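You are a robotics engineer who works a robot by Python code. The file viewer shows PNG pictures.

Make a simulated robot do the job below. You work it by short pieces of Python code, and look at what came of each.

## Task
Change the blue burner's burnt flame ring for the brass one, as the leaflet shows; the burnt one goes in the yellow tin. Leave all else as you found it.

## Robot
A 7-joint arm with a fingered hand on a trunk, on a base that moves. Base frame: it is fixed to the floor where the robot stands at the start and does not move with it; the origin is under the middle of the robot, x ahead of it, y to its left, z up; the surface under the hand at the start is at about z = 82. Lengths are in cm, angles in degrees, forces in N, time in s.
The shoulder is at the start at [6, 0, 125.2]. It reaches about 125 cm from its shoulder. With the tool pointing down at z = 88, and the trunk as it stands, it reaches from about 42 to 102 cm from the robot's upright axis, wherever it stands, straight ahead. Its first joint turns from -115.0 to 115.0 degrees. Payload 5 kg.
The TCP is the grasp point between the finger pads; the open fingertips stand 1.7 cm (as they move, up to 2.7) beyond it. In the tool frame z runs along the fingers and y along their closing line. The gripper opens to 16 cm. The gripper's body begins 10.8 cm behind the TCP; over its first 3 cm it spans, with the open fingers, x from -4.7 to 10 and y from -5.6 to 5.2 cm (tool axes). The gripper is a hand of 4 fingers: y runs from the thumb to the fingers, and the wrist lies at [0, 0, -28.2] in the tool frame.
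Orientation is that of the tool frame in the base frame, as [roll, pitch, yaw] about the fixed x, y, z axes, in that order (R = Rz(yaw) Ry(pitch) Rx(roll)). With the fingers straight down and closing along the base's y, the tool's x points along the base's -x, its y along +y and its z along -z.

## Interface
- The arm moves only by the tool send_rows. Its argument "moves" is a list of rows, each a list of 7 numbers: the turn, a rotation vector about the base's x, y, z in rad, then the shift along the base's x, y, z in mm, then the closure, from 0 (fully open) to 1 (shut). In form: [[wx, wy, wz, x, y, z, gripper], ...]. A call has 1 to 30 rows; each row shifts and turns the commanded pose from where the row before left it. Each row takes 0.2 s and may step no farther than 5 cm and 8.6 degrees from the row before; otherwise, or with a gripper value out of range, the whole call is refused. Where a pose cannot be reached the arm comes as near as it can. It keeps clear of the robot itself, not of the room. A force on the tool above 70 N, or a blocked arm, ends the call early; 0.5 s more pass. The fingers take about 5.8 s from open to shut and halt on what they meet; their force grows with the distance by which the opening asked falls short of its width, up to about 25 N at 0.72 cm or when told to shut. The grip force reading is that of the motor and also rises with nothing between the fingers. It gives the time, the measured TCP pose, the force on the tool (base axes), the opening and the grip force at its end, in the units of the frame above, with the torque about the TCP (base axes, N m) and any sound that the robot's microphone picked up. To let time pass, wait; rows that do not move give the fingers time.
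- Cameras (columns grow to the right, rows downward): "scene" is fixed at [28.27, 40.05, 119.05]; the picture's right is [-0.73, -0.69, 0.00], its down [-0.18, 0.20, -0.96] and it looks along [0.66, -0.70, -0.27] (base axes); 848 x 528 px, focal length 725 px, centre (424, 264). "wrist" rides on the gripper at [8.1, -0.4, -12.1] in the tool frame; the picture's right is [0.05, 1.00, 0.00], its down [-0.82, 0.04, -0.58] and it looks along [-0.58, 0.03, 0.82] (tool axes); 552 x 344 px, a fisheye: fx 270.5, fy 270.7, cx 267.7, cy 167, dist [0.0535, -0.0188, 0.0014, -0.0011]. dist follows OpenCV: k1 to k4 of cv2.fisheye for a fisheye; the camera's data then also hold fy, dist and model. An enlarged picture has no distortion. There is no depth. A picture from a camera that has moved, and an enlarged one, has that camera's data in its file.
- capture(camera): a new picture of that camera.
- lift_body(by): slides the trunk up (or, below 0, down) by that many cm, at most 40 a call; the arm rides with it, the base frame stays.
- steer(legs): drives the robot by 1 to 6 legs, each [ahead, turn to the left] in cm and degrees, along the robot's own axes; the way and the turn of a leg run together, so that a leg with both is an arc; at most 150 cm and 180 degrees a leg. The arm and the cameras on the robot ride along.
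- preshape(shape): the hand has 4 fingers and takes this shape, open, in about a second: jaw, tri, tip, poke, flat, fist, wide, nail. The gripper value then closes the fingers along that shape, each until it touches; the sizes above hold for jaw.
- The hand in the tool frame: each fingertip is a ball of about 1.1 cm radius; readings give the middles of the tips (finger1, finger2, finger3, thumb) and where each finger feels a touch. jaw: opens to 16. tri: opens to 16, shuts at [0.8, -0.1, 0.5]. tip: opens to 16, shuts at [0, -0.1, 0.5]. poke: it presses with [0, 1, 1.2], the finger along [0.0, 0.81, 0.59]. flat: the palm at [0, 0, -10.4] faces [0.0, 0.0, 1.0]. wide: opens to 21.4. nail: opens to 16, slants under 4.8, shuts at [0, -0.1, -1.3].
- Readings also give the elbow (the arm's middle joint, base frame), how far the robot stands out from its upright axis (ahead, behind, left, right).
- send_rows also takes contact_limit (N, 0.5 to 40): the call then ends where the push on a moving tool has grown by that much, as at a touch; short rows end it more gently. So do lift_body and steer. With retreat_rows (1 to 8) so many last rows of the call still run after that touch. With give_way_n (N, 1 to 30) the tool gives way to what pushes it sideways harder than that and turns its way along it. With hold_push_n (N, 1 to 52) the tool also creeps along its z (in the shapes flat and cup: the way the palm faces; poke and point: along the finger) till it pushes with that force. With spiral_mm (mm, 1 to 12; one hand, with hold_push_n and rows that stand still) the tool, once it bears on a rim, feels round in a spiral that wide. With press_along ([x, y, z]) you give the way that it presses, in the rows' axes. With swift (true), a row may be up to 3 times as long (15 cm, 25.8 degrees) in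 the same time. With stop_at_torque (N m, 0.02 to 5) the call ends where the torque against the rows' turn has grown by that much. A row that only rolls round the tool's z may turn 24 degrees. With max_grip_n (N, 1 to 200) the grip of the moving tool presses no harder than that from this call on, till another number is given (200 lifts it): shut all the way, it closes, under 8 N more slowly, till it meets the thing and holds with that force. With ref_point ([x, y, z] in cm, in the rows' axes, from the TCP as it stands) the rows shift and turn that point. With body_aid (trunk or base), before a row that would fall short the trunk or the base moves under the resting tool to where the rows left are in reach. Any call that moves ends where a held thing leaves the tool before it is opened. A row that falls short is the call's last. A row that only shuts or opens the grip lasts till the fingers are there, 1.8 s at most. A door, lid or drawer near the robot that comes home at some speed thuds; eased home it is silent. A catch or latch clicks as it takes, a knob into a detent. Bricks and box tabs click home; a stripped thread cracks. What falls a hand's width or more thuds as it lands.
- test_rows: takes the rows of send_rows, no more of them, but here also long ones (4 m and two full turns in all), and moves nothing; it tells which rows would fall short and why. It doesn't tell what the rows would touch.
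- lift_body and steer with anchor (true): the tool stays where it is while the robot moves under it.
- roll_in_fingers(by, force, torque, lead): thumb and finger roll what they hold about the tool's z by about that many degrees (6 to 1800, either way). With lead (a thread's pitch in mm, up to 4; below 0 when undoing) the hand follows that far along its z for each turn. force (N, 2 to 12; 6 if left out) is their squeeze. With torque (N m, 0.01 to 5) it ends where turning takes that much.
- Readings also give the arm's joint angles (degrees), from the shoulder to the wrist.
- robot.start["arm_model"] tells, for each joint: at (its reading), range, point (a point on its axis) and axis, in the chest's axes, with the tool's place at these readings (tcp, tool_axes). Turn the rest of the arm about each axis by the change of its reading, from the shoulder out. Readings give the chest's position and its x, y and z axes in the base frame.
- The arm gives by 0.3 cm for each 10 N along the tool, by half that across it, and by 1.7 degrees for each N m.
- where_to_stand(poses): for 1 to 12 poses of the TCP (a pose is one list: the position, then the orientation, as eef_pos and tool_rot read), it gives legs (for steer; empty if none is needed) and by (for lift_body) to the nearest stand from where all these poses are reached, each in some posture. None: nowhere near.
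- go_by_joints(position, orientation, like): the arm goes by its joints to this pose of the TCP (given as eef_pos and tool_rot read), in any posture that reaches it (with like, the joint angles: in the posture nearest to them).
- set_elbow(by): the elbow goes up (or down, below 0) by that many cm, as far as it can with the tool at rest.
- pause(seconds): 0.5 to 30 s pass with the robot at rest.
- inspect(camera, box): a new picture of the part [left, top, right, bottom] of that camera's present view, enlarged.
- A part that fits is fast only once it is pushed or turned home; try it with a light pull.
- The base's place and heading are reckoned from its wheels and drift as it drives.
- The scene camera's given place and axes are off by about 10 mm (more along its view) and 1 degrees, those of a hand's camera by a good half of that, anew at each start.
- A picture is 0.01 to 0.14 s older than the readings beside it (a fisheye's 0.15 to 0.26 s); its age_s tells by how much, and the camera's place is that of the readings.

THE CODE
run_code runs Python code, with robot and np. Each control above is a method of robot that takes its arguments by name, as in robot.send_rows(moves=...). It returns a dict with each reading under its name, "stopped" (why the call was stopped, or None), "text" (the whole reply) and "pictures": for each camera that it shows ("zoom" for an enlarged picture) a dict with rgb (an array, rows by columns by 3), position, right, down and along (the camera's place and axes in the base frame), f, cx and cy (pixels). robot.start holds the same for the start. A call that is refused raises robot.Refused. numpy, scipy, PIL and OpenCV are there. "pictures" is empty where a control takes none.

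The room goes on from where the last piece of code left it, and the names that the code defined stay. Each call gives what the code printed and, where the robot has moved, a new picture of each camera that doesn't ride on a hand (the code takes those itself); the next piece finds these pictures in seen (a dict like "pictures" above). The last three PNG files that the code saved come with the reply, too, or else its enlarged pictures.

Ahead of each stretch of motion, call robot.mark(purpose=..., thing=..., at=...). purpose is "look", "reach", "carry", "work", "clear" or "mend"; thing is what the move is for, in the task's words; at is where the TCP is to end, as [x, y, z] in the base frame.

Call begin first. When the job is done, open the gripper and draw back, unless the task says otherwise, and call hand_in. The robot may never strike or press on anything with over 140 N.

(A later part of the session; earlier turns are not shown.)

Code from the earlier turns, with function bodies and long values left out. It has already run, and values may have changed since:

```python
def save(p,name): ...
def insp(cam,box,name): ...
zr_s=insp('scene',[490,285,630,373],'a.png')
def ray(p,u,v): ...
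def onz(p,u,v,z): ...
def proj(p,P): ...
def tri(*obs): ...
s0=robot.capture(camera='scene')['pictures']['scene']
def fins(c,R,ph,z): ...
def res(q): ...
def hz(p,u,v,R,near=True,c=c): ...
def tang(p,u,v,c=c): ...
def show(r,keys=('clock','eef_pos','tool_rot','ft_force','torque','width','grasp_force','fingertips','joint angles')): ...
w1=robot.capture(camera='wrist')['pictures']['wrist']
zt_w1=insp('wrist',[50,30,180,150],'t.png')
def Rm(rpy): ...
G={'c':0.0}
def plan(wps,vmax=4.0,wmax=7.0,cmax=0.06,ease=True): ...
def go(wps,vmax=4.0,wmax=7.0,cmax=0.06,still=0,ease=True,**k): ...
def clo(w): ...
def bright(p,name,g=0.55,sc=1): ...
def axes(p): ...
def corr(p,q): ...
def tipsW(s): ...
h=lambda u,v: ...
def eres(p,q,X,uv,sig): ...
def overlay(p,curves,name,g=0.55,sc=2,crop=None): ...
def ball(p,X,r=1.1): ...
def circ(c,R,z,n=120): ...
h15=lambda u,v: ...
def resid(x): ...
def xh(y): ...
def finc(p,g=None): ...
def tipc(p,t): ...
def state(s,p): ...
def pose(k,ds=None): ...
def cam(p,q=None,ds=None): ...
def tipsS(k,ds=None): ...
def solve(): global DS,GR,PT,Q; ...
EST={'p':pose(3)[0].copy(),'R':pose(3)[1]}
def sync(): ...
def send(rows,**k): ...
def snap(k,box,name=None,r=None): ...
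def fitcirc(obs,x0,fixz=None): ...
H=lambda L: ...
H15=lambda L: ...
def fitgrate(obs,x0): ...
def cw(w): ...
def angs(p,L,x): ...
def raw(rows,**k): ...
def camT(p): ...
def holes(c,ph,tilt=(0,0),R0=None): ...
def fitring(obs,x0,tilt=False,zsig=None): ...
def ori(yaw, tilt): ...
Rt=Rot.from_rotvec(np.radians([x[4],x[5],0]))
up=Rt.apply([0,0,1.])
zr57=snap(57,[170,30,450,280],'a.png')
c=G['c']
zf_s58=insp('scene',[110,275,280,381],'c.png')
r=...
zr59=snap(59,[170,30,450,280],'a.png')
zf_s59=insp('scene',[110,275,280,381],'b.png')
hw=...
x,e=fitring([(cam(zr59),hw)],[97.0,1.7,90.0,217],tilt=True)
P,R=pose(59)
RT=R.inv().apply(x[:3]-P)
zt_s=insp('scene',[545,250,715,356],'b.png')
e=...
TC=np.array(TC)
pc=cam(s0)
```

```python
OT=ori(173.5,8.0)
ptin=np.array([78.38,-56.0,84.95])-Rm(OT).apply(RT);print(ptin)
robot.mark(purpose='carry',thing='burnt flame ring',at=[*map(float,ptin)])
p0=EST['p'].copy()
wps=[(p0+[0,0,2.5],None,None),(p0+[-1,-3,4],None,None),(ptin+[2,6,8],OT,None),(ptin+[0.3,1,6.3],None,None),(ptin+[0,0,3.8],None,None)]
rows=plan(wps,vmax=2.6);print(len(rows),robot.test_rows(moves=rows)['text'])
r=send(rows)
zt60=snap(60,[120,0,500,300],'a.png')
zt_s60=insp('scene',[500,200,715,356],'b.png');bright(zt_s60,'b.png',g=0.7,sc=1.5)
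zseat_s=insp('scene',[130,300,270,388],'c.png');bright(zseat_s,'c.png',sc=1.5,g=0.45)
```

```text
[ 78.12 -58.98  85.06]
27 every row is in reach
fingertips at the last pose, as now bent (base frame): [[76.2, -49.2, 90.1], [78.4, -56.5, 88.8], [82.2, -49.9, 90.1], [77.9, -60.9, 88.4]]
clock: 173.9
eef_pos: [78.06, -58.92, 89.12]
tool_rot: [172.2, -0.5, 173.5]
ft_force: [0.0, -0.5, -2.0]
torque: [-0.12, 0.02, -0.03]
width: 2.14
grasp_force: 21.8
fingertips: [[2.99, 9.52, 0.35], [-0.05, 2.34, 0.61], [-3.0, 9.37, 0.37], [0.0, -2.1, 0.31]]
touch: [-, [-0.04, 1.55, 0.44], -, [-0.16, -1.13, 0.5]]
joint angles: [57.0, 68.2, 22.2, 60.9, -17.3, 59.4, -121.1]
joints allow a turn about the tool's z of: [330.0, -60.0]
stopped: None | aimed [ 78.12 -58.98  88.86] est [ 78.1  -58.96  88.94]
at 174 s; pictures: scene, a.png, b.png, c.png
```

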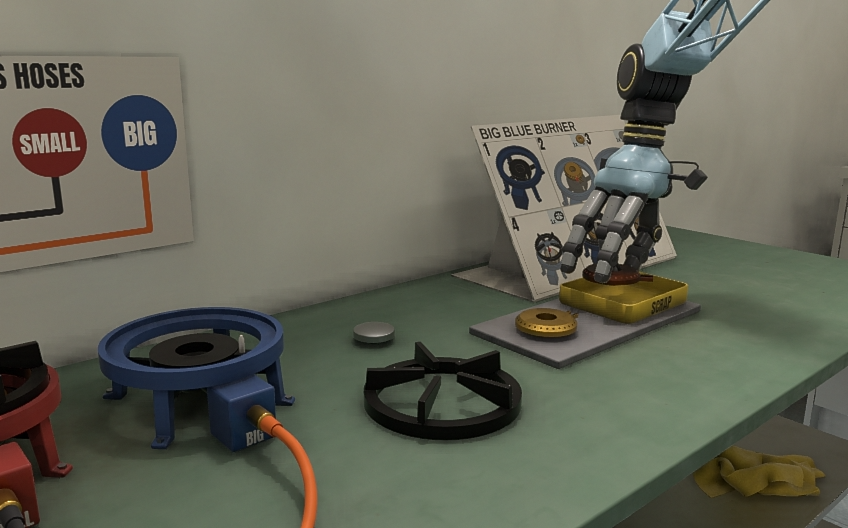

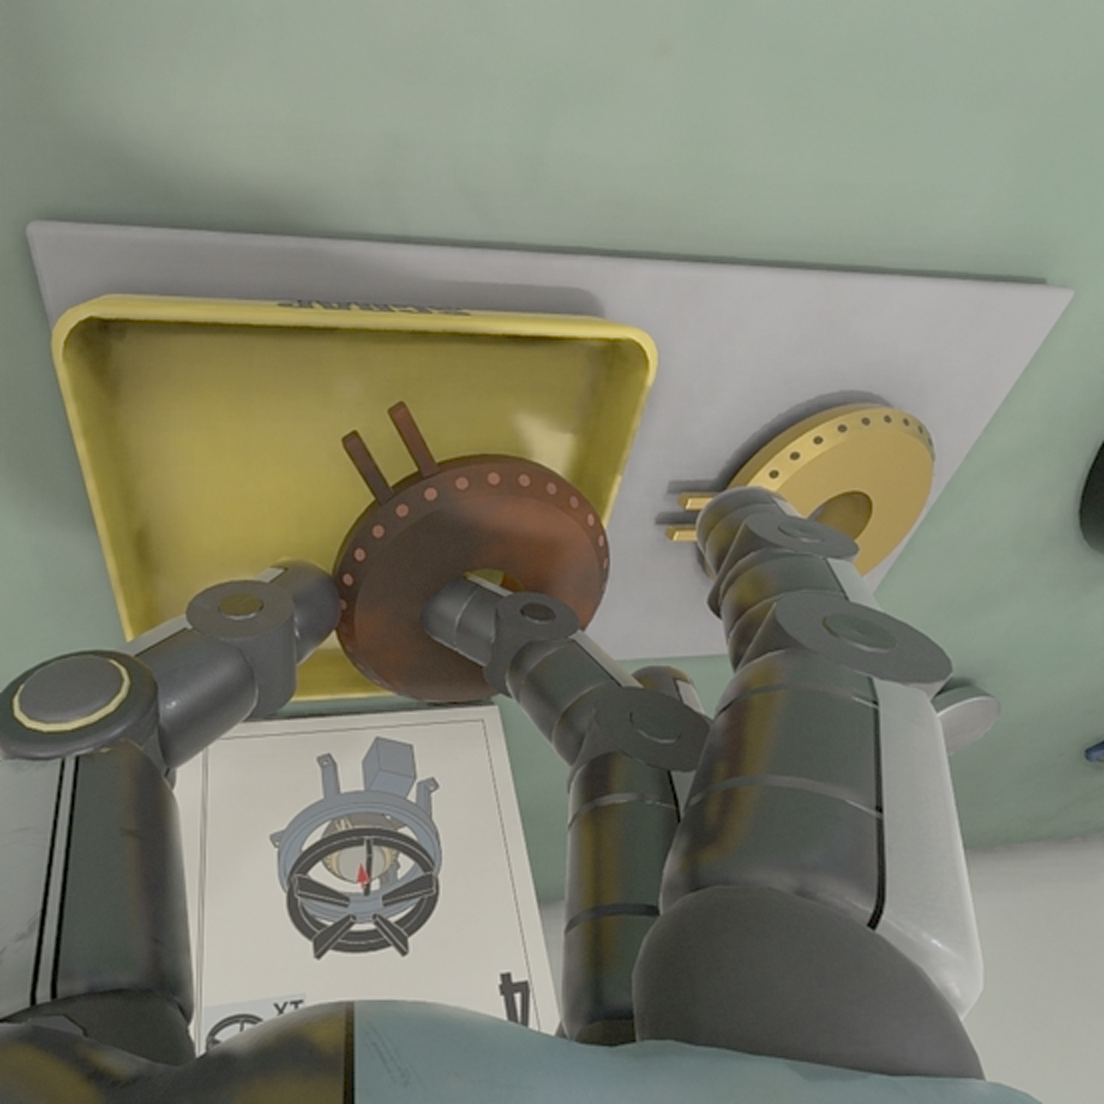

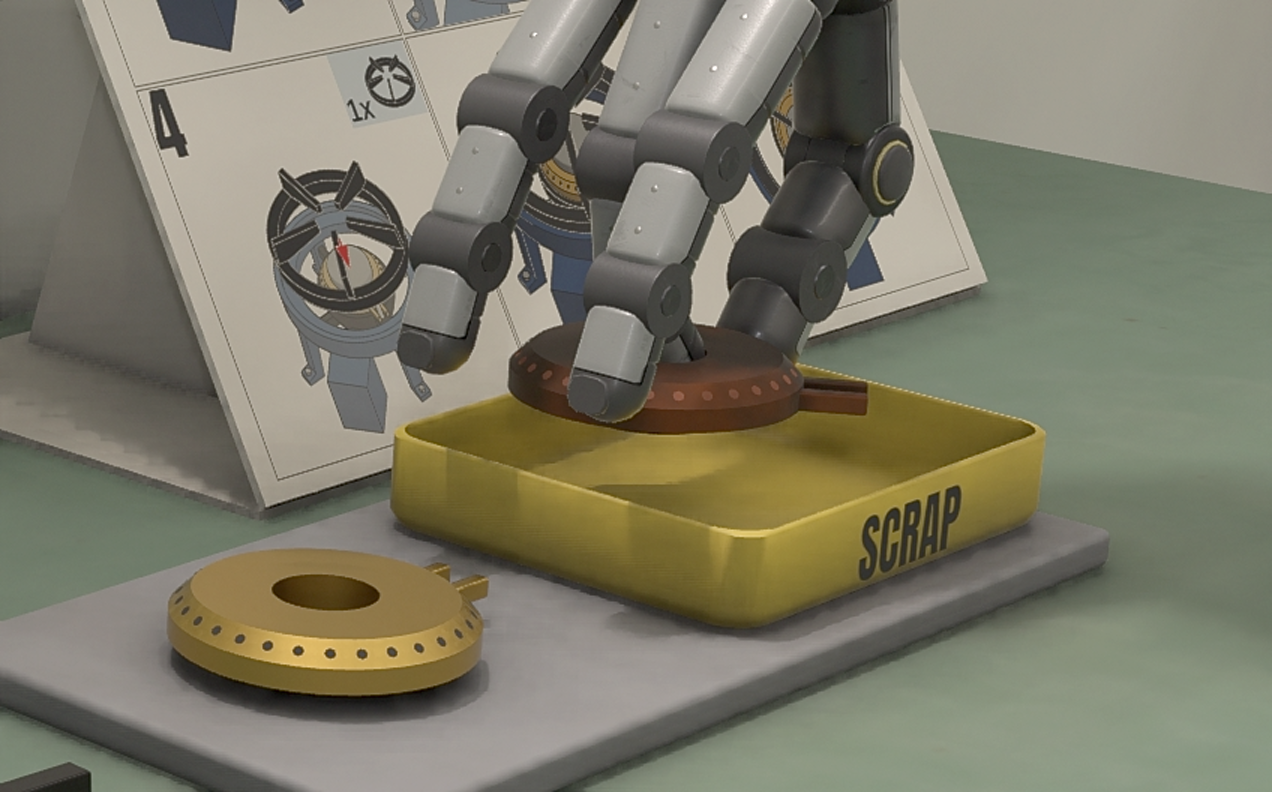

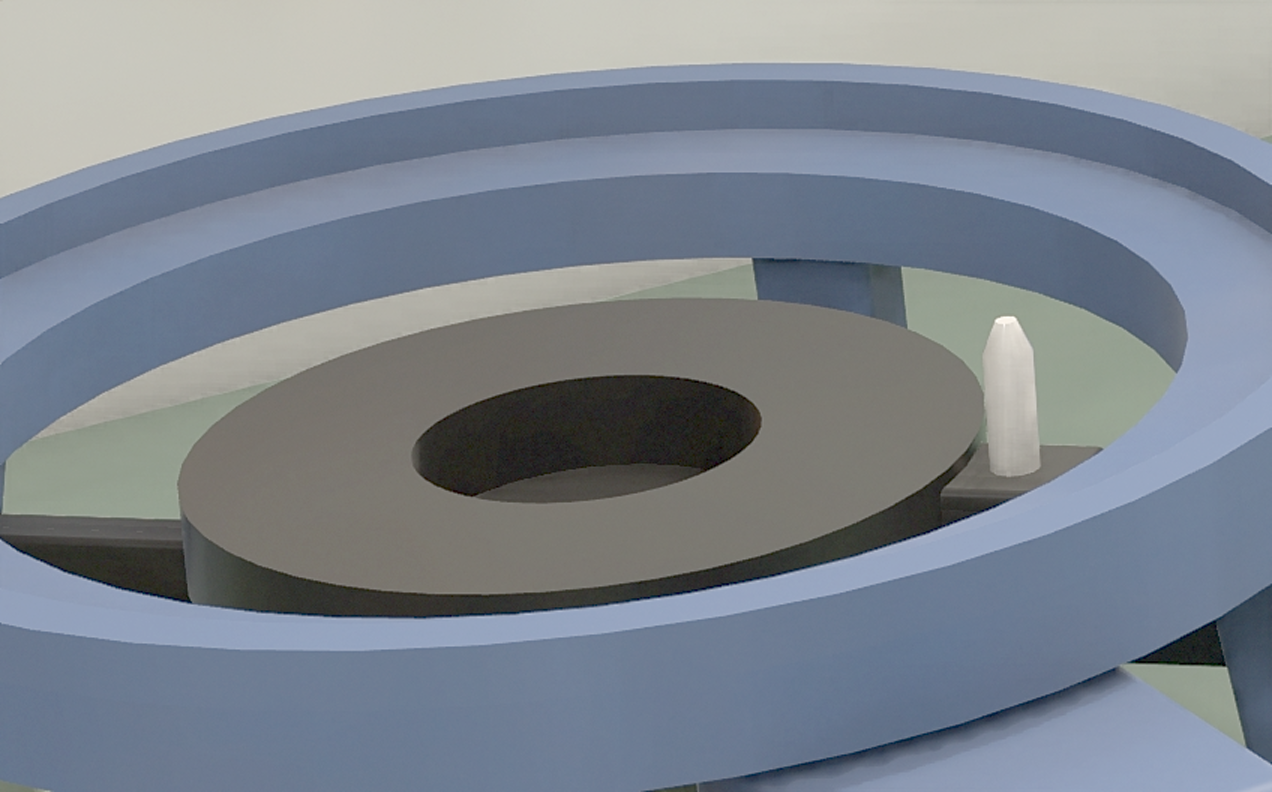

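```python
import inspect as _i
print(EST['p'], G)
print(ptin, OT)
p=robot.capture(camera='wrist')['pictures']['wrist']
from PIL import Image
Image.fromarray(p['rgb']).resize((1104,688),Image.BICUBIC).save('w.png')
p=robot.capture(camera='scene')['pictures']['scene']
Image.fromarray(p['rgb']).save('s.png')
```

```text
[ 78.1  -58.96  88.94] {'c': 1.0, 'last': {'stopped': None, 'text': "clock: 173.9\neef_pos: [78.06, -58.92, 89.12]\ntool_rot: [172.2, -0.5, 173.5]\nft_force: [0.0, -0.5, -2.0]\ntorque: [-0.12, 0.02, -0.03]\nwidth: 2.14\ngrasp_force: 21.8\nshape: tip\nfingertips: [[2.99, 9.52, 0.35], [-0.05, 2.34, 0.61], [-3.0, 9.37, 0.37], [0.0, -2.1, 0.31]]\ntouch: [-, [-0.04, 1.55, 0.44], -, [-0.16, -1.13, 0.5]]\njoint angles: [57.0, 68.2, 22.2, 60.9, -17.3, 59.4, -121.1]\nelbow: [45.3, -39.3, 140.07]\njoints allow a turn about the tool's z of: [330.0, -60.0]\ntrunk travel left (down, up): [-60.7, 38.3]\nrobot x, y, heading: [12.01, -0.05, 0.0]\nstands out: [72.5, 31.0, 35.0, 69.6]\nchest position: [11.91, -0.05, 125.13]\nchest axes: [[1.0, 0.0006, -0.0002], [-0.0006, 1.0, 0.0004], [0.0002, -0.0004, 1.0]]", 'clock': 173.9, 'eef_pos': [78.06, -58.92, 89.12], 'tool_rot': [172.2, -0.5, 173.5], 'ft_force': [0.0, -0.5, -2.0], 'torque': [-0.12, 0.02, -0.03], 'width': 2.14, 'grasp_force': 21.8, 'shape': 'tip', 'fingertips': [[2.99, 9.52, 0.35], [-0.05, 2.34, 0.61], [-3.0, 9.37, 0.37], [0.0, -2.1, 0.31]], 'touch': [None, [-0.04, 1.55, 0.44], None, [-0.16, -1.13, 0.5]], 'joint angles': [57.0, 68.2, 22.2, 60.9, -17.3, 59.4, -121.1], 'elbow': [45.3, -39.3, 140.07], "joints allow a turn about the tool's z of": [330.0, -60.0], 'trunk travel left (down, up)': [-60.7, 38.3], 'robot x, y, heading': [12.01, -0.05, 0.0], 'stands out': [72.5, 31.0, 35.0, 69.6], 'chest position': [11.91, -0.05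, 125.13], 'chest axes': [[1.0, 0.0006, -0.0002], [-0.0006, 1.0, 0.0004], [0.0002, -0.0004, 1.0]]}}
[ 78.12 -58.98  85.06] [172.0, 0.0, 173.5]
at 174 s; pictures: w.png, s.png
```

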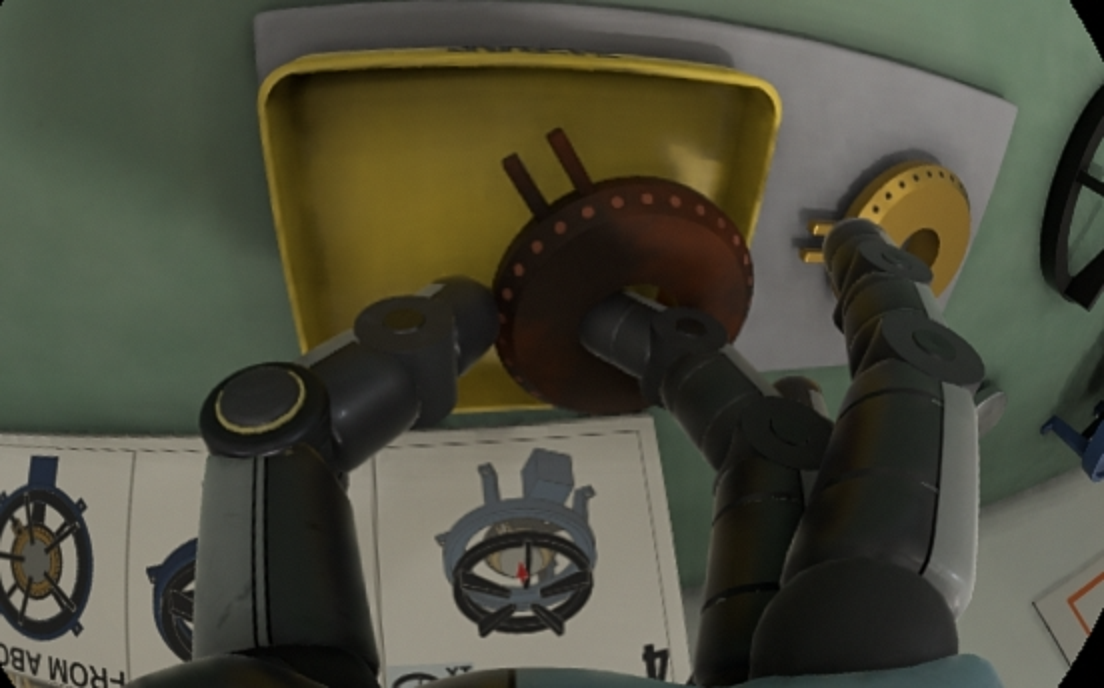

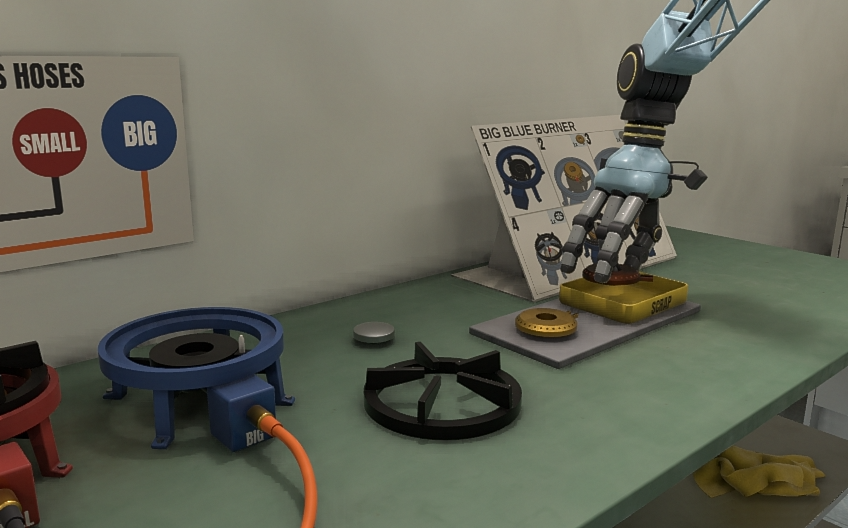

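```python
robot.mark(purpose='carry',thing='burnt flame ring',at=[78.12,-58.98,85.0])
r=go([([78.12,-58.98,84.8],OT,None)],vmax=0.6,contact_limit=3.5)
show(r); print(r['text'])
p=robot.capture(camera='wrist')['pictures']['wrist']
Image.fromarray(p['rgb']).resize((1104,688),Image.BICUBIC).save('w.png')
insp('scene',[520,200,720,340],'zs')
```

```text
clock: 176.3
eef_pos: [78.2, -58.95, 85.74]
tool_rot: [171.8, -0.2, 173.5]
ft_force: [-0.9, -0.1, -1.9]
torque: [-0.13, 0.01, 0.01]
width: 2.12
grasp_force: 22.6
fingertips: [[2.99, 9.52, 0.35], [-0.01, 2.3, 0.71], [-3.0, 9.37, 0.37], [-0.06, -2.01, 0.27]]
touch: [-, [0.02, 1.62, 0.52], -, [-0.2, -1.28, 0.59]]
joint angles: [57.0, 70.8, 22.0, 59.9, -17.5, 57.7, -121.6]
joints allow a turn about the tool's z of: [330.0, -60.0]
stopped in row 9: the force on the tool changed by as much as was asked; the commanded pose now lies on the row's line, as far along as the tool got
stopped: stopped in row 9: the force on the tool changed by as much as was asked; the commanded pose now lies on the row's line, as far along as the tool got | aimed [ 78.12 -58.98  84.8 ] est [ 78.2  -58.95  85.74] 

clock: 176.3
eef_pos: [78.2, -58.95, 85.74]
tool_rot: [171.8, -0.2, 173.5]
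ft_force: [-0.9, -0.1, -1.9]
torque: [-0.13, 0.01, 0.01]
width: 2.12
grasp_force: 22.6
shape: tip
fingertips: [[2.99, 9.52, 0.35], [-0.01, 2.3, 0.71], [-3.0, 9.37, 0.37], [-0.06, -2.01, 0.27]]
touch: [-, [0.02, 1.62, 0.52], -, [-0.2, -1.28, 0.59]]
joint angles: [57.0, 70.8, 22.0, 59.9, -17.5, 57.7, -121.6]
elbow: [45.73, -39.78, 137.57]
joints allow a turn about the tool's z of: [330.0, -60.0]
trunk travel left (down, up): [-60.7, 38.3]
robot x, y, heading: [12.01, -0.05, 0.0]
stands out: [72.4, 31.0, 35.0, 69.7]
chest position: [11.91, -0.04, 125.13]
chest axes: [[1.0, 0.0007, -0.0002], [-0.0007, 1.0, 0.0003], [0.0002, -0.0003, 1.0]]
stopped in row 9: the force on the tool changed by as much as was asked; the commanded pose now lies on the row's line, as far along as the tool got
STOPPED stopped in row 9: the force on the tool changed by as much as was asked; the commanded pose now lies on the row's line, as far along as the tool got
clock: 176.3
eef_pos: [78.2, -58.95, 85.74]
tool_rot: [171.8, -0.2, 173.5]
ft_force: [-0.9, -0.1, -1.9]
torque: [-0.13, 0.01, 0.01]
width: 2.12
grasp_force: 22.6
shape: tip
fingertips: [[2.99, 9.52, 0.35], [-0.01, 2.3, 0.71], [-3.0, 9.37, 0.37], [-0.06, -2.01, 0.27]]
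touch: [-, [0.02, 1.62, 0.52], -, [-0.2, -1.28, 0.59]]
joint angles: [57.0, 70.8, 22.0, 59.9, -17.5, 57.7, -121.6]
elbow: [45.73, -39.78, 137.57]
joints allow a turn about the tool's z of: [330.0, -60.0]
trunk travel left (down, up): [-60.7, 38.3]
robot x, y, heading: [12.01, -0.05, 0.0]
stands out: [72.4, 31.0, 35.0, 69.7]
chest position: [11.91, -0.04, 125.13]
chest axes: [[1.0, 0.0007, -0.0002], [-0.0007, 1.0, 0.0003], [0.0002, -0.0003, 1.0]]
stopped in row 9: the force on the tool changed by as much as was asked; the commanded pose now lies on the row's line, as far along as the tool got
Traceback (most recent call last):
  File "code80", line 6, in <module>
    insp('scene',[520,200,720,340],'zs')
    ~~~~^^^^^^^^^^^^^^^^^^^^^^^^^^^^^^^^
  File "code2", line 3, in insp
    p=robot.inspect(camera=cam,box=box)['pictures']['zoom']; save(p,name); return p
                                                             ~~~~^^^^^^^^
  File "code1", line 5, in save
    Image.fromarray(p['rgb']).save(name)
    ~~~~~~~~~~~~~~~~~~~~~~~~~~~~~~^^^^^^
ValueError: unknown file extension:
at 176 s; pictures: scene, w.png
```

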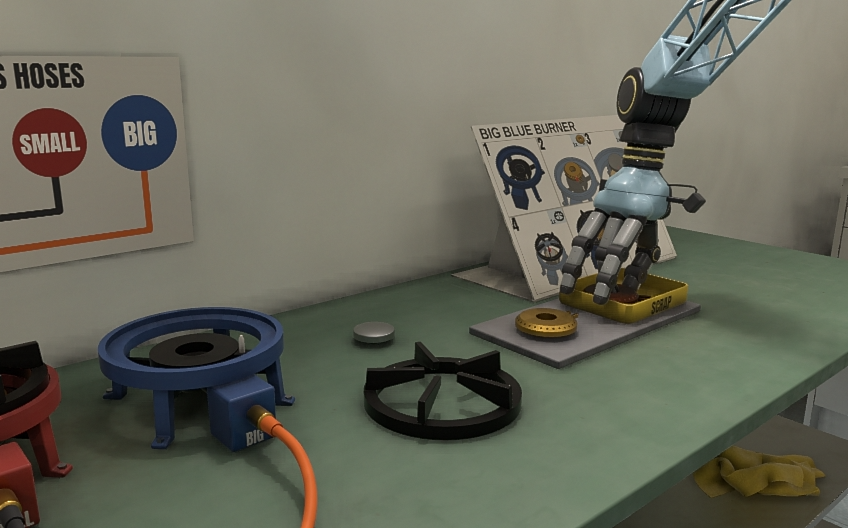

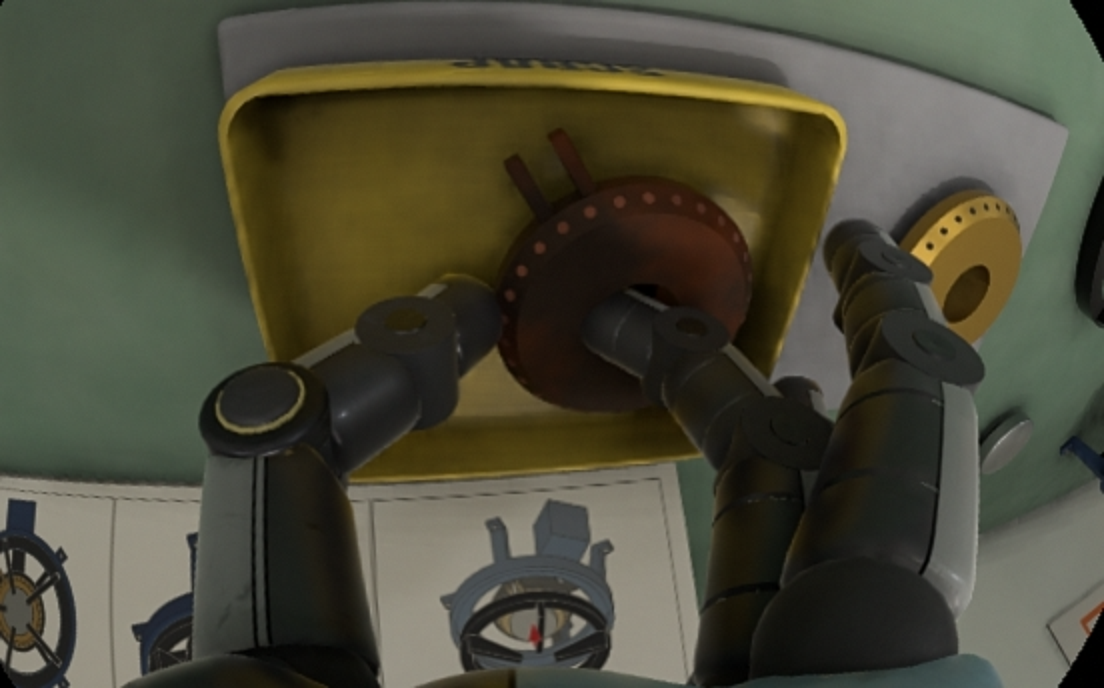

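```python
r=robot.pause(seconds=0.6); print(r['text'])
p1=insp('scene',[520,220,720,345],'zs.png')
p2=insp('wrist',[200,40,460,220],'zw.png'); bright(p2,'zw.png',0.6,2)
```

```text
clock: 176.9
eef_pos: [78.2, -58.94, 85.75]
tool_rot: [171.7, -0.2, 173.5]
ft_force: [-0.4, -1.0, -3.1]
mean force: [-0.24, -0.05, -2.35]
torque: [-0.13, -0.01, 0.0]
width: 2.12
grasp_force: 22.0
shape: tip
fingertips: [[2.99, 9.52, 0.35], [-0.01, 2.3, 0.71], [-3.0, 9.37, 0.37], [-0.06, -2.01, 0.27]]
touch: [-, [0.06, 1.6, 0.42], -, [-0.12, -1.18, 0.46]]
joint angles: [57.0, 70.8, 22.0, 59.9, -17.4, 57.7, -121.6]
elbow: [45.73, -39.78, 137.57]
trunk travel left (down, up): [-60.7, 38.3]
robot x, y, heading: [12.01, -0.05, 0.0]
stands out: [72.4, 31.0, 35.0, 69.7]
chest position: [11.91, -0.04, 125.13]
chest axes: [[1.0, 0.0007, -0.0002], [-0.0007, 1.0, 0.0003], [0.0002, -0.0003, 1.0]]
at 177 s; pictures: scene, zs.png, zw.png
```

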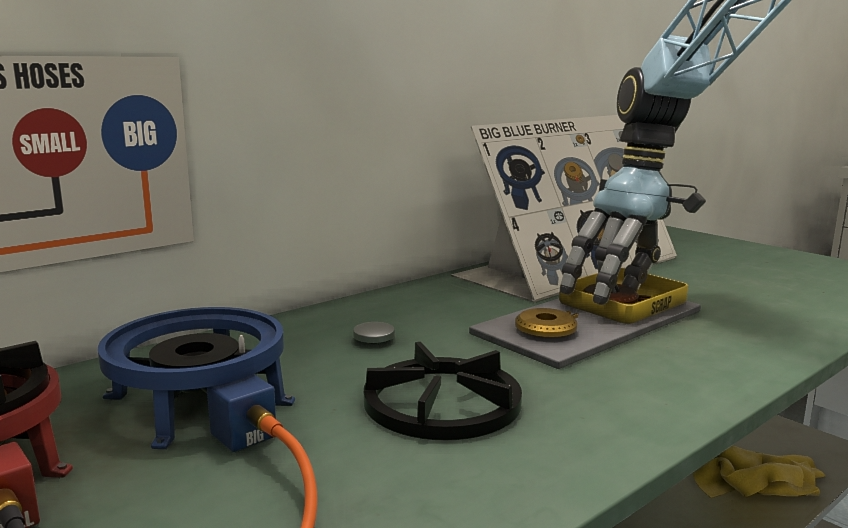

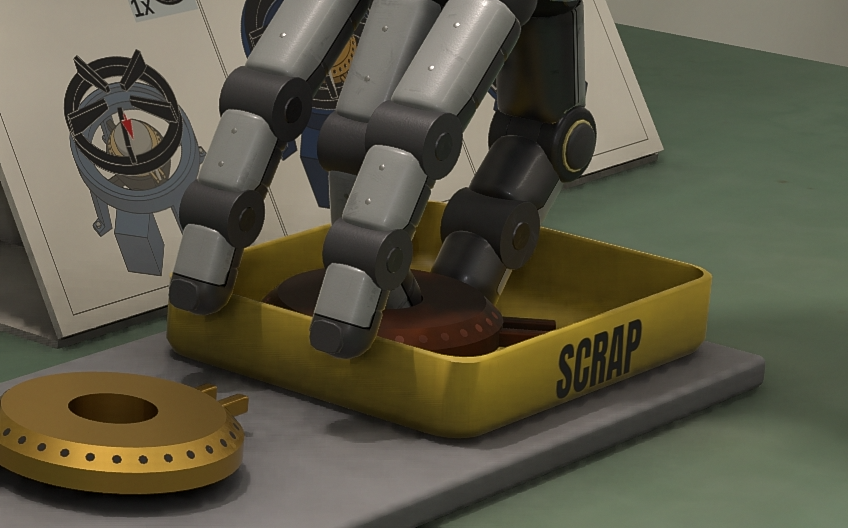

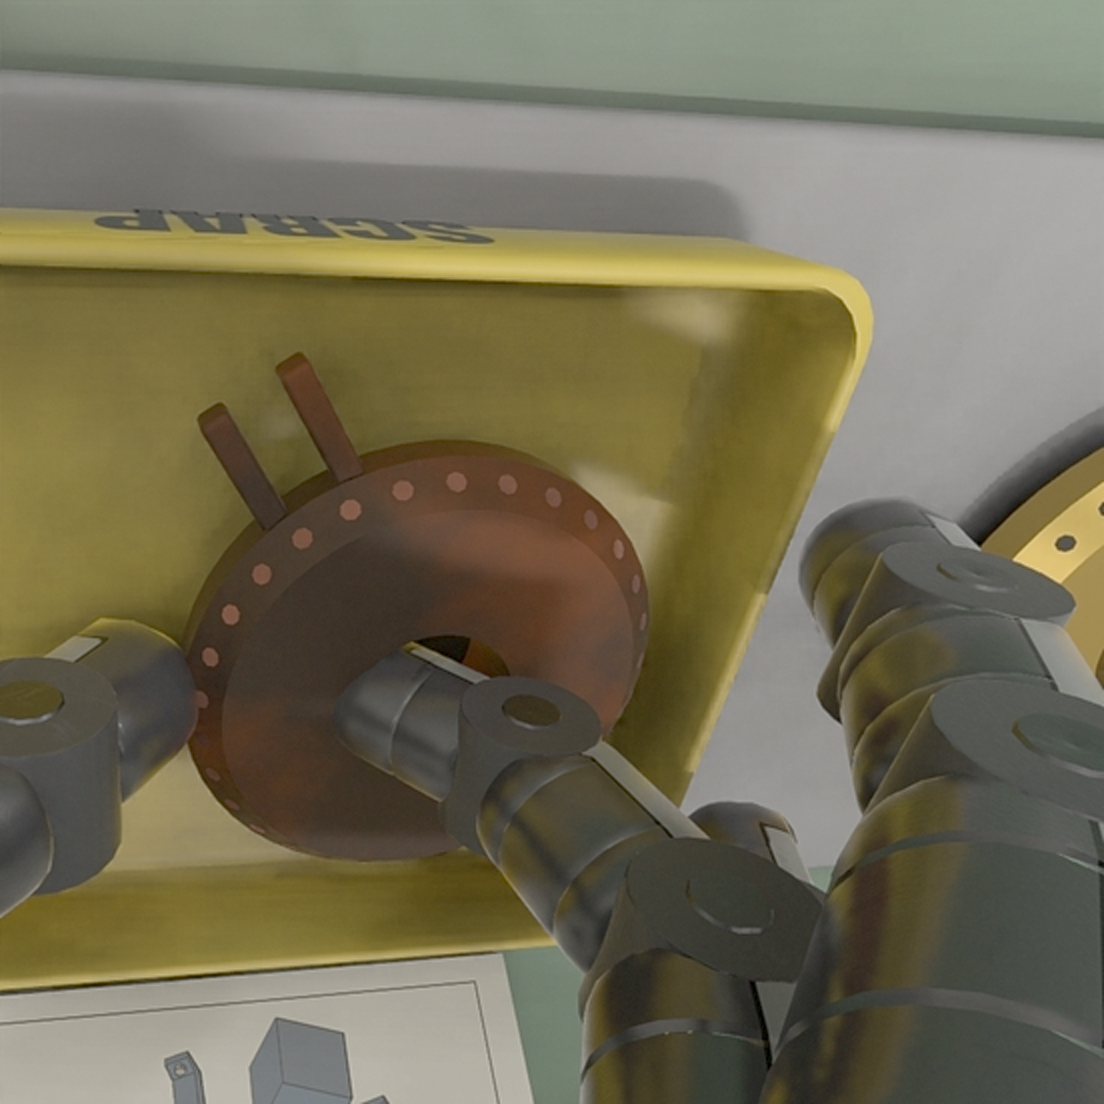

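```python
sync()
r=go([([78.15,-58.96,84.95],OT,None)],vmax=0.25,still=3,contact_limit=5)
print(r['stopped'], r['eef_pos'], r['ft_force'], r.get('mean force'), r['fingertips'], r['touch'])
```

```text
clock: 178.2
eef_pos: [78.23, -58.97, 85.76]
tool_rot: [171.8, -0.2, 173.5]
ft_force: [0.0, -0.1, -0.9]
torque: [-0.16, 0.03, 0.01]
width: 2.12
grasp_force: 22.1
fingertips: [[2.99, 9.52, 0.35], [-0.01, 2.3, 0.71], [-3.0, 9.37, 0.37], [-0.03, -2.16, 0.36]]
touch: [-, [-0.03, 1.62, 0.47], -, [-0.2, -1.3, 0.58]]
joint angles: [56.9, 70.8, 21.9, 59.8, -17.5, 57.7, -121.6]
joints allow a turn about the tool's z of: [330.0, -60.0]
stopped in row 4: the force on the tool changed by as much as was asked; the commanded pose now lies on the row's line, as far along as the tool got
stopped: stopped in row 4: the force on the tool changed by as much as was asked; the commanded pose now lies on the row's line, as far along as the tool got | aimed [ 78.15 -58.96  84.95] est [ 78.23 -58.97  85.76] 

stopped in row 4: the force on the tool changed by as much as was asked; the commanded pose now lies on the row's line, as far along as the tool got [78.23, -58.97, 85.76] [0.0, -0.1, -0.9] None [[2.99, 9.52, 0.35], [-0.01, 2.3, 0.71], [-3.0, 9.37, 0.37], [-0.03, -2.16, 0.36]] [None, [-0.03, 1.62, 0.47], None, [-0.2, -1.3, 0.58]]
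at 178 s; pictures: scene
```

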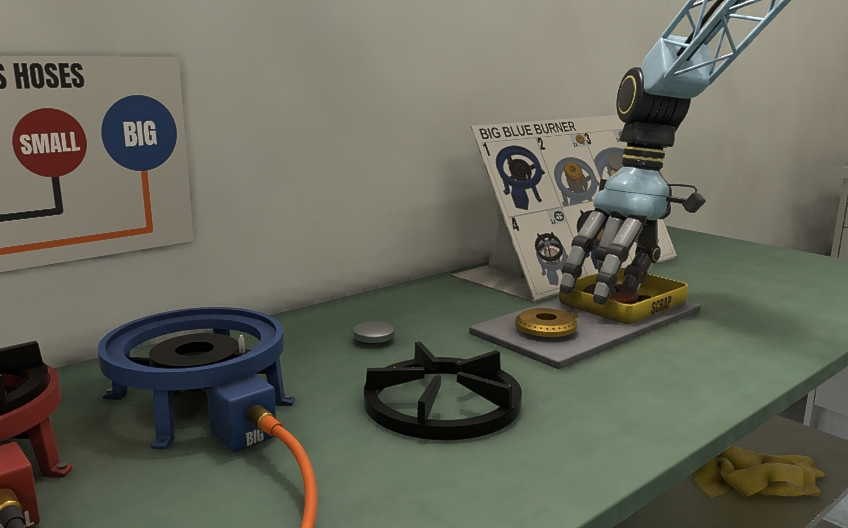

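```python
zb61=insp('wrist',[200,40,460,220],'zw0.png'); bright(zb61,'zw0.png',0.6,2)
robot.mark(purpose='clear',thing='burnt flame ring',at=[78.2,-58.97,85.76])
c=clo(2.95)
r=send([[0,0,0,0,0,0,c]]+[[0,0,0,0,0,0,c]]*2)
zb62=insp('wrist',[200,40,460,220],'zw.png'); bright(zb62,'zw.png',0.6,2)
p1=insp('scene',[500,230,700,355],'zs.png')
```

```text
clock: 179.7
eef_pos: [78.18, -58.9, 85.64]
tool_rot: [171.6, -0.1, 173.5]
ft_force: [-0.2, 1.8, 1.4]
mean force: [-0.35, 0.05, 1.27]
torque: [-0.02, 0.0, 0.02]
width: 3.1
grasp_force: 0.2
fingertips: [[3.02, 9.95, 0.26], [-0.02, 2.52, 0.59], [-3.02, 9.8, 0.2], [-0.09, -2.68, 0.28]]
touch: [-, -, -, [-0.13, -2.89, 1.75]]
joint angles: [56.9, 70.8, 22.0, 59.8, -17.4, 57.8, -121.6]
joints allow a turn about the tool's z of: [330.0, -60.0]
stopped: None | aimed [ 78.23 -58.97  85.76] est [ 78.22 -58.95  85.72]
at 180 s; pictures: scene, zw0.png, zw.png, zs.png
```

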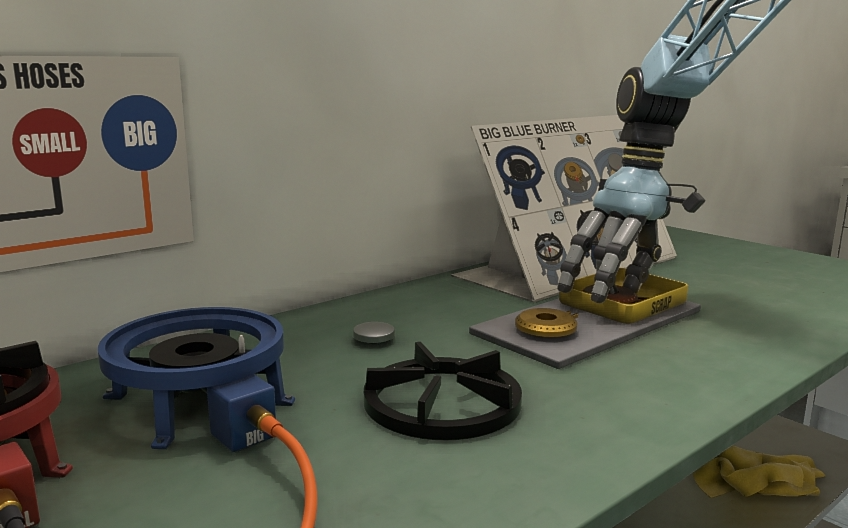

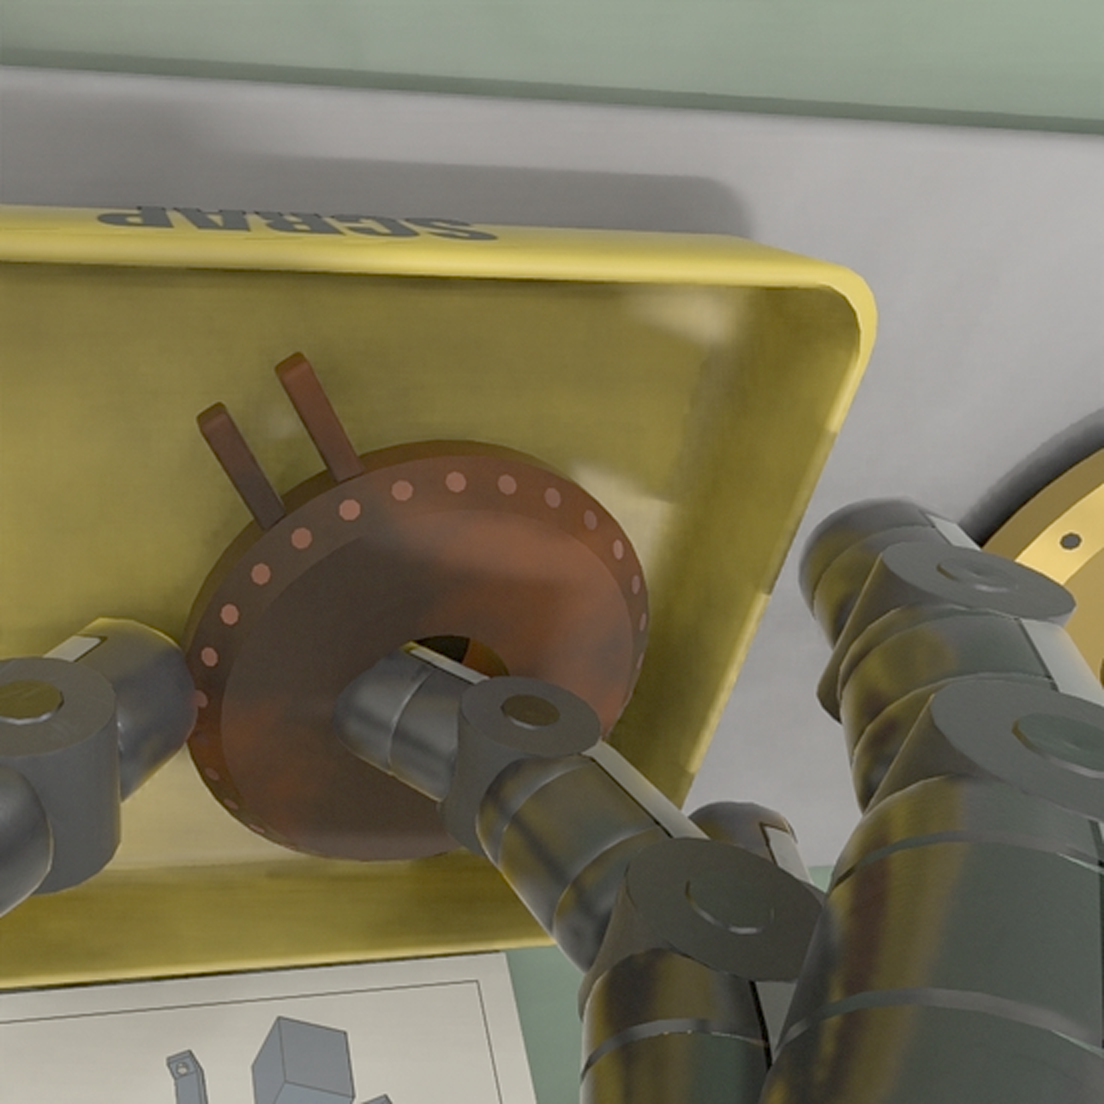

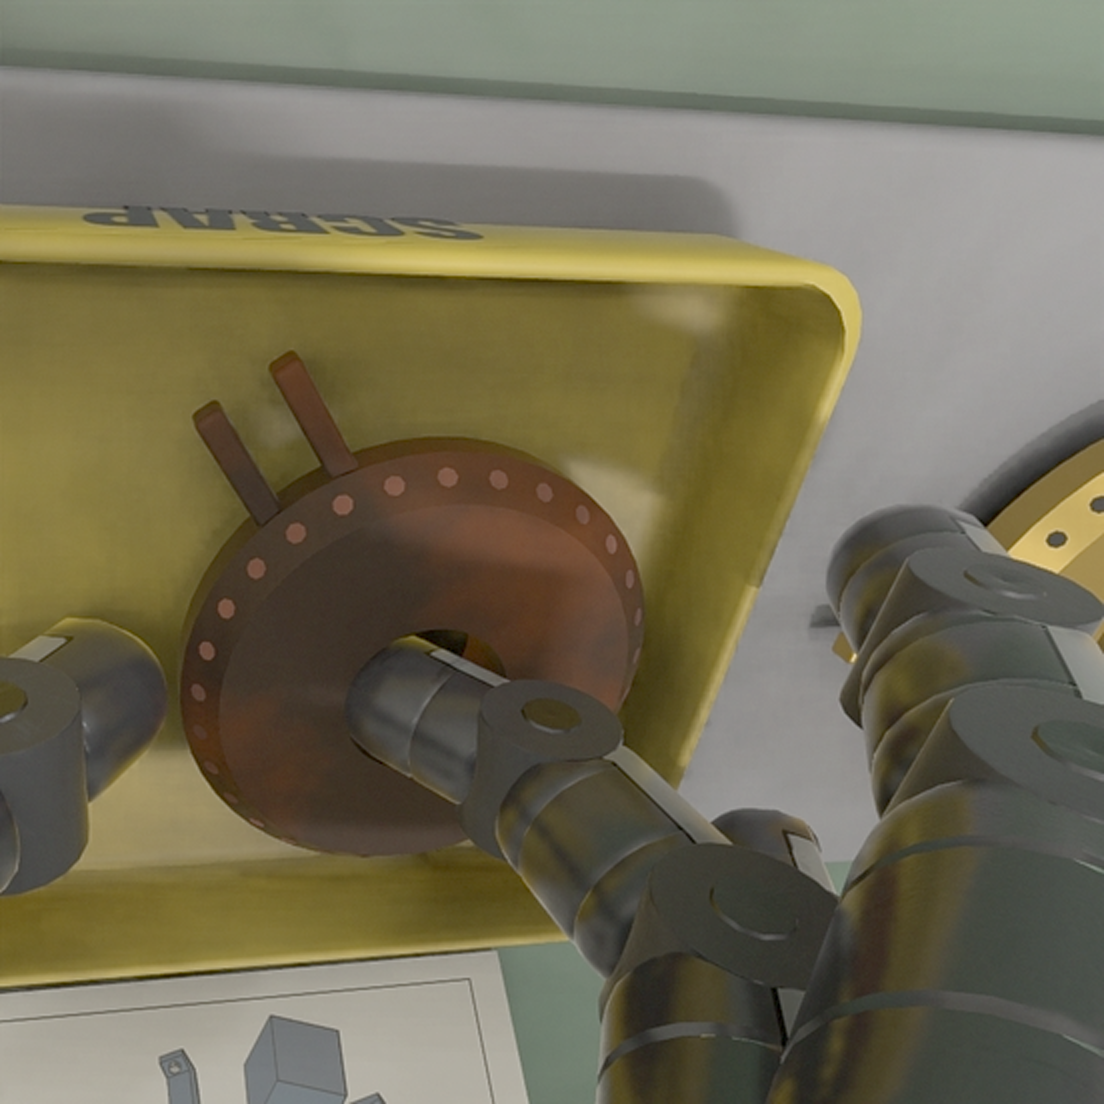

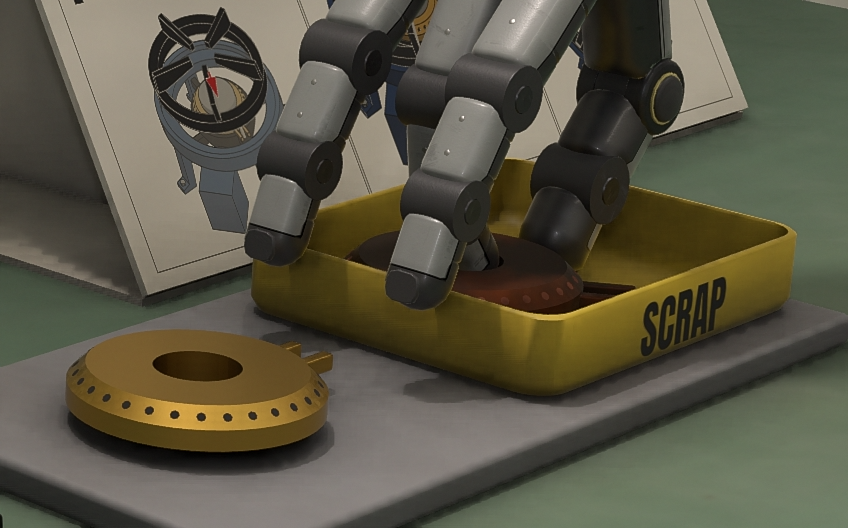

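```python
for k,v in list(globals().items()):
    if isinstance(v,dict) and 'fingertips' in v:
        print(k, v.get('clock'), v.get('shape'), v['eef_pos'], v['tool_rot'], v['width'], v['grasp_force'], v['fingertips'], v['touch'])
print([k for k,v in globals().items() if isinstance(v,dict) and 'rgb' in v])
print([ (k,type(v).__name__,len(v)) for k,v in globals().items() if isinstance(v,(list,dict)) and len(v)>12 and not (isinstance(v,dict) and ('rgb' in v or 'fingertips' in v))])
p1=insp('scene',[90,290,300,420],'zs.png'); bright(p1,'zs.png',0.6,1.5) if False else bright(p1,'zs.png',0.6,1)
```

```text
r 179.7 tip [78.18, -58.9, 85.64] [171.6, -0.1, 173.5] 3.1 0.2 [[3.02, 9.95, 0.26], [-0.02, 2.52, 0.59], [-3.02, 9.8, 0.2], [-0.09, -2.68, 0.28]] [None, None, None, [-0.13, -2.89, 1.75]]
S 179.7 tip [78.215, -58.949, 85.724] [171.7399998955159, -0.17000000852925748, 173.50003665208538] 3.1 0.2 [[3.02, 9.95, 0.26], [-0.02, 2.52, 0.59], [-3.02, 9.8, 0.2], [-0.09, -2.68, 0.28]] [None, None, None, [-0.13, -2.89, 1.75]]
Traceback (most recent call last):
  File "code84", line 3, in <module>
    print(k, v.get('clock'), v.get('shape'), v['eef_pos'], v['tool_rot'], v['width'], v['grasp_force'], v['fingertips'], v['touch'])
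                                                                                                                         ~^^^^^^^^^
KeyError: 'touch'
at 180 s; pictures: none, as the robot has not moved
```

```python
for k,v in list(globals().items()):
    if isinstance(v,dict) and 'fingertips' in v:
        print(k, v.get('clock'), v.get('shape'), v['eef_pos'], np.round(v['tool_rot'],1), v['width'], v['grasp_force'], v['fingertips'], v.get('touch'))
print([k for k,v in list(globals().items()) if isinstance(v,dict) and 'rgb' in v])
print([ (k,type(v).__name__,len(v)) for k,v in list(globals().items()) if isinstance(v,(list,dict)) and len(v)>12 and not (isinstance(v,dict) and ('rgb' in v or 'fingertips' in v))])
p1=insp('scene',[90,290,300,420],'zs.png'); bright(p1,'zs.png',0.6,1)
```

```text
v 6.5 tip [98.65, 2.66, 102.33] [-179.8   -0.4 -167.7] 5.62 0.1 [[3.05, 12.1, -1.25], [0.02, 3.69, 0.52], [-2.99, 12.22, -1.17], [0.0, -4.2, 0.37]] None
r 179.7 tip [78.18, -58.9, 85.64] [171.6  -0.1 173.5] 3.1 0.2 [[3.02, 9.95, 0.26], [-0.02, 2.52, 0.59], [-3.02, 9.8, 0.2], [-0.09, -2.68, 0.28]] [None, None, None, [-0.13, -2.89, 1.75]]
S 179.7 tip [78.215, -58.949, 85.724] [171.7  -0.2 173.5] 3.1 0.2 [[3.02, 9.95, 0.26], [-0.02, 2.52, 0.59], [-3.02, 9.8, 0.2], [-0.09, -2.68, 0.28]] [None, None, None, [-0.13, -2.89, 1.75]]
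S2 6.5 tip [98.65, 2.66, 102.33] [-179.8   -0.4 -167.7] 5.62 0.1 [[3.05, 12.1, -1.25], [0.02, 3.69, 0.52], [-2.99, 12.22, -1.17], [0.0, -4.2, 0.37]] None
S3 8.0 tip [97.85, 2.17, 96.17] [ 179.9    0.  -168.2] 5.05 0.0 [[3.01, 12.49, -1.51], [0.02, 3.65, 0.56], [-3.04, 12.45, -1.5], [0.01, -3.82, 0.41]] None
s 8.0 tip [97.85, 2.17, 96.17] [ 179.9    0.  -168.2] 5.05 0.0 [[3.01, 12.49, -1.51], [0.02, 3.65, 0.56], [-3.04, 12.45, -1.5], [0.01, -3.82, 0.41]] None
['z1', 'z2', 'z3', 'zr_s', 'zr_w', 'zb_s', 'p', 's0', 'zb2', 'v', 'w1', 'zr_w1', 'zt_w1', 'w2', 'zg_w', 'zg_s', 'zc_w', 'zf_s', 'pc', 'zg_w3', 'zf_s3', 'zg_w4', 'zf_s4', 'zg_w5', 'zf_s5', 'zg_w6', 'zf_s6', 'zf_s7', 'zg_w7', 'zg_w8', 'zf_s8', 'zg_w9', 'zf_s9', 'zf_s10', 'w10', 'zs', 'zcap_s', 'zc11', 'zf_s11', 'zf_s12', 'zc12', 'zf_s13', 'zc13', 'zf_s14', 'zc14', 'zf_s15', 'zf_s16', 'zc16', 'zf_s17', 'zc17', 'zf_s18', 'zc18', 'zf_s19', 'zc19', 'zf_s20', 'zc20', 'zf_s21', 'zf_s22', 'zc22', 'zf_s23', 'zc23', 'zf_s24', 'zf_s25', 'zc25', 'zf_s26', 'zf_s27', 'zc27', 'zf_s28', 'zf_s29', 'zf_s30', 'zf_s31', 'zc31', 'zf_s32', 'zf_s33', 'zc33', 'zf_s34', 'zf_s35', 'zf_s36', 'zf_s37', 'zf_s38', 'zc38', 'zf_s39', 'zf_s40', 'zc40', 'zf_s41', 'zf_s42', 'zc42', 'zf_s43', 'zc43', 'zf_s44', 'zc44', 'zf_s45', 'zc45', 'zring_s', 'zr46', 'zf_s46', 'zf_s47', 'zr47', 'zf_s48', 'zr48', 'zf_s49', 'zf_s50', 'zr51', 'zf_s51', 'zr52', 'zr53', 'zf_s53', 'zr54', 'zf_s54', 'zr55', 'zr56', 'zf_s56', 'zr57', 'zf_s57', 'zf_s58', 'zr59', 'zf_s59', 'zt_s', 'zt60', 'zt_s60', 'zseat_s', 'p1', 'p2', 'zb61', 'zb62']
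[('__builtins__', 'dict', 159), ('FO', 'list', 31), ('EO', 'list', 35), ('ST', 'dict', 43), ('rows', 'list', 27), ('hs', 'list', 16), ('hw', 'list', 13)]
at 180 s; pictures: zs.png
```

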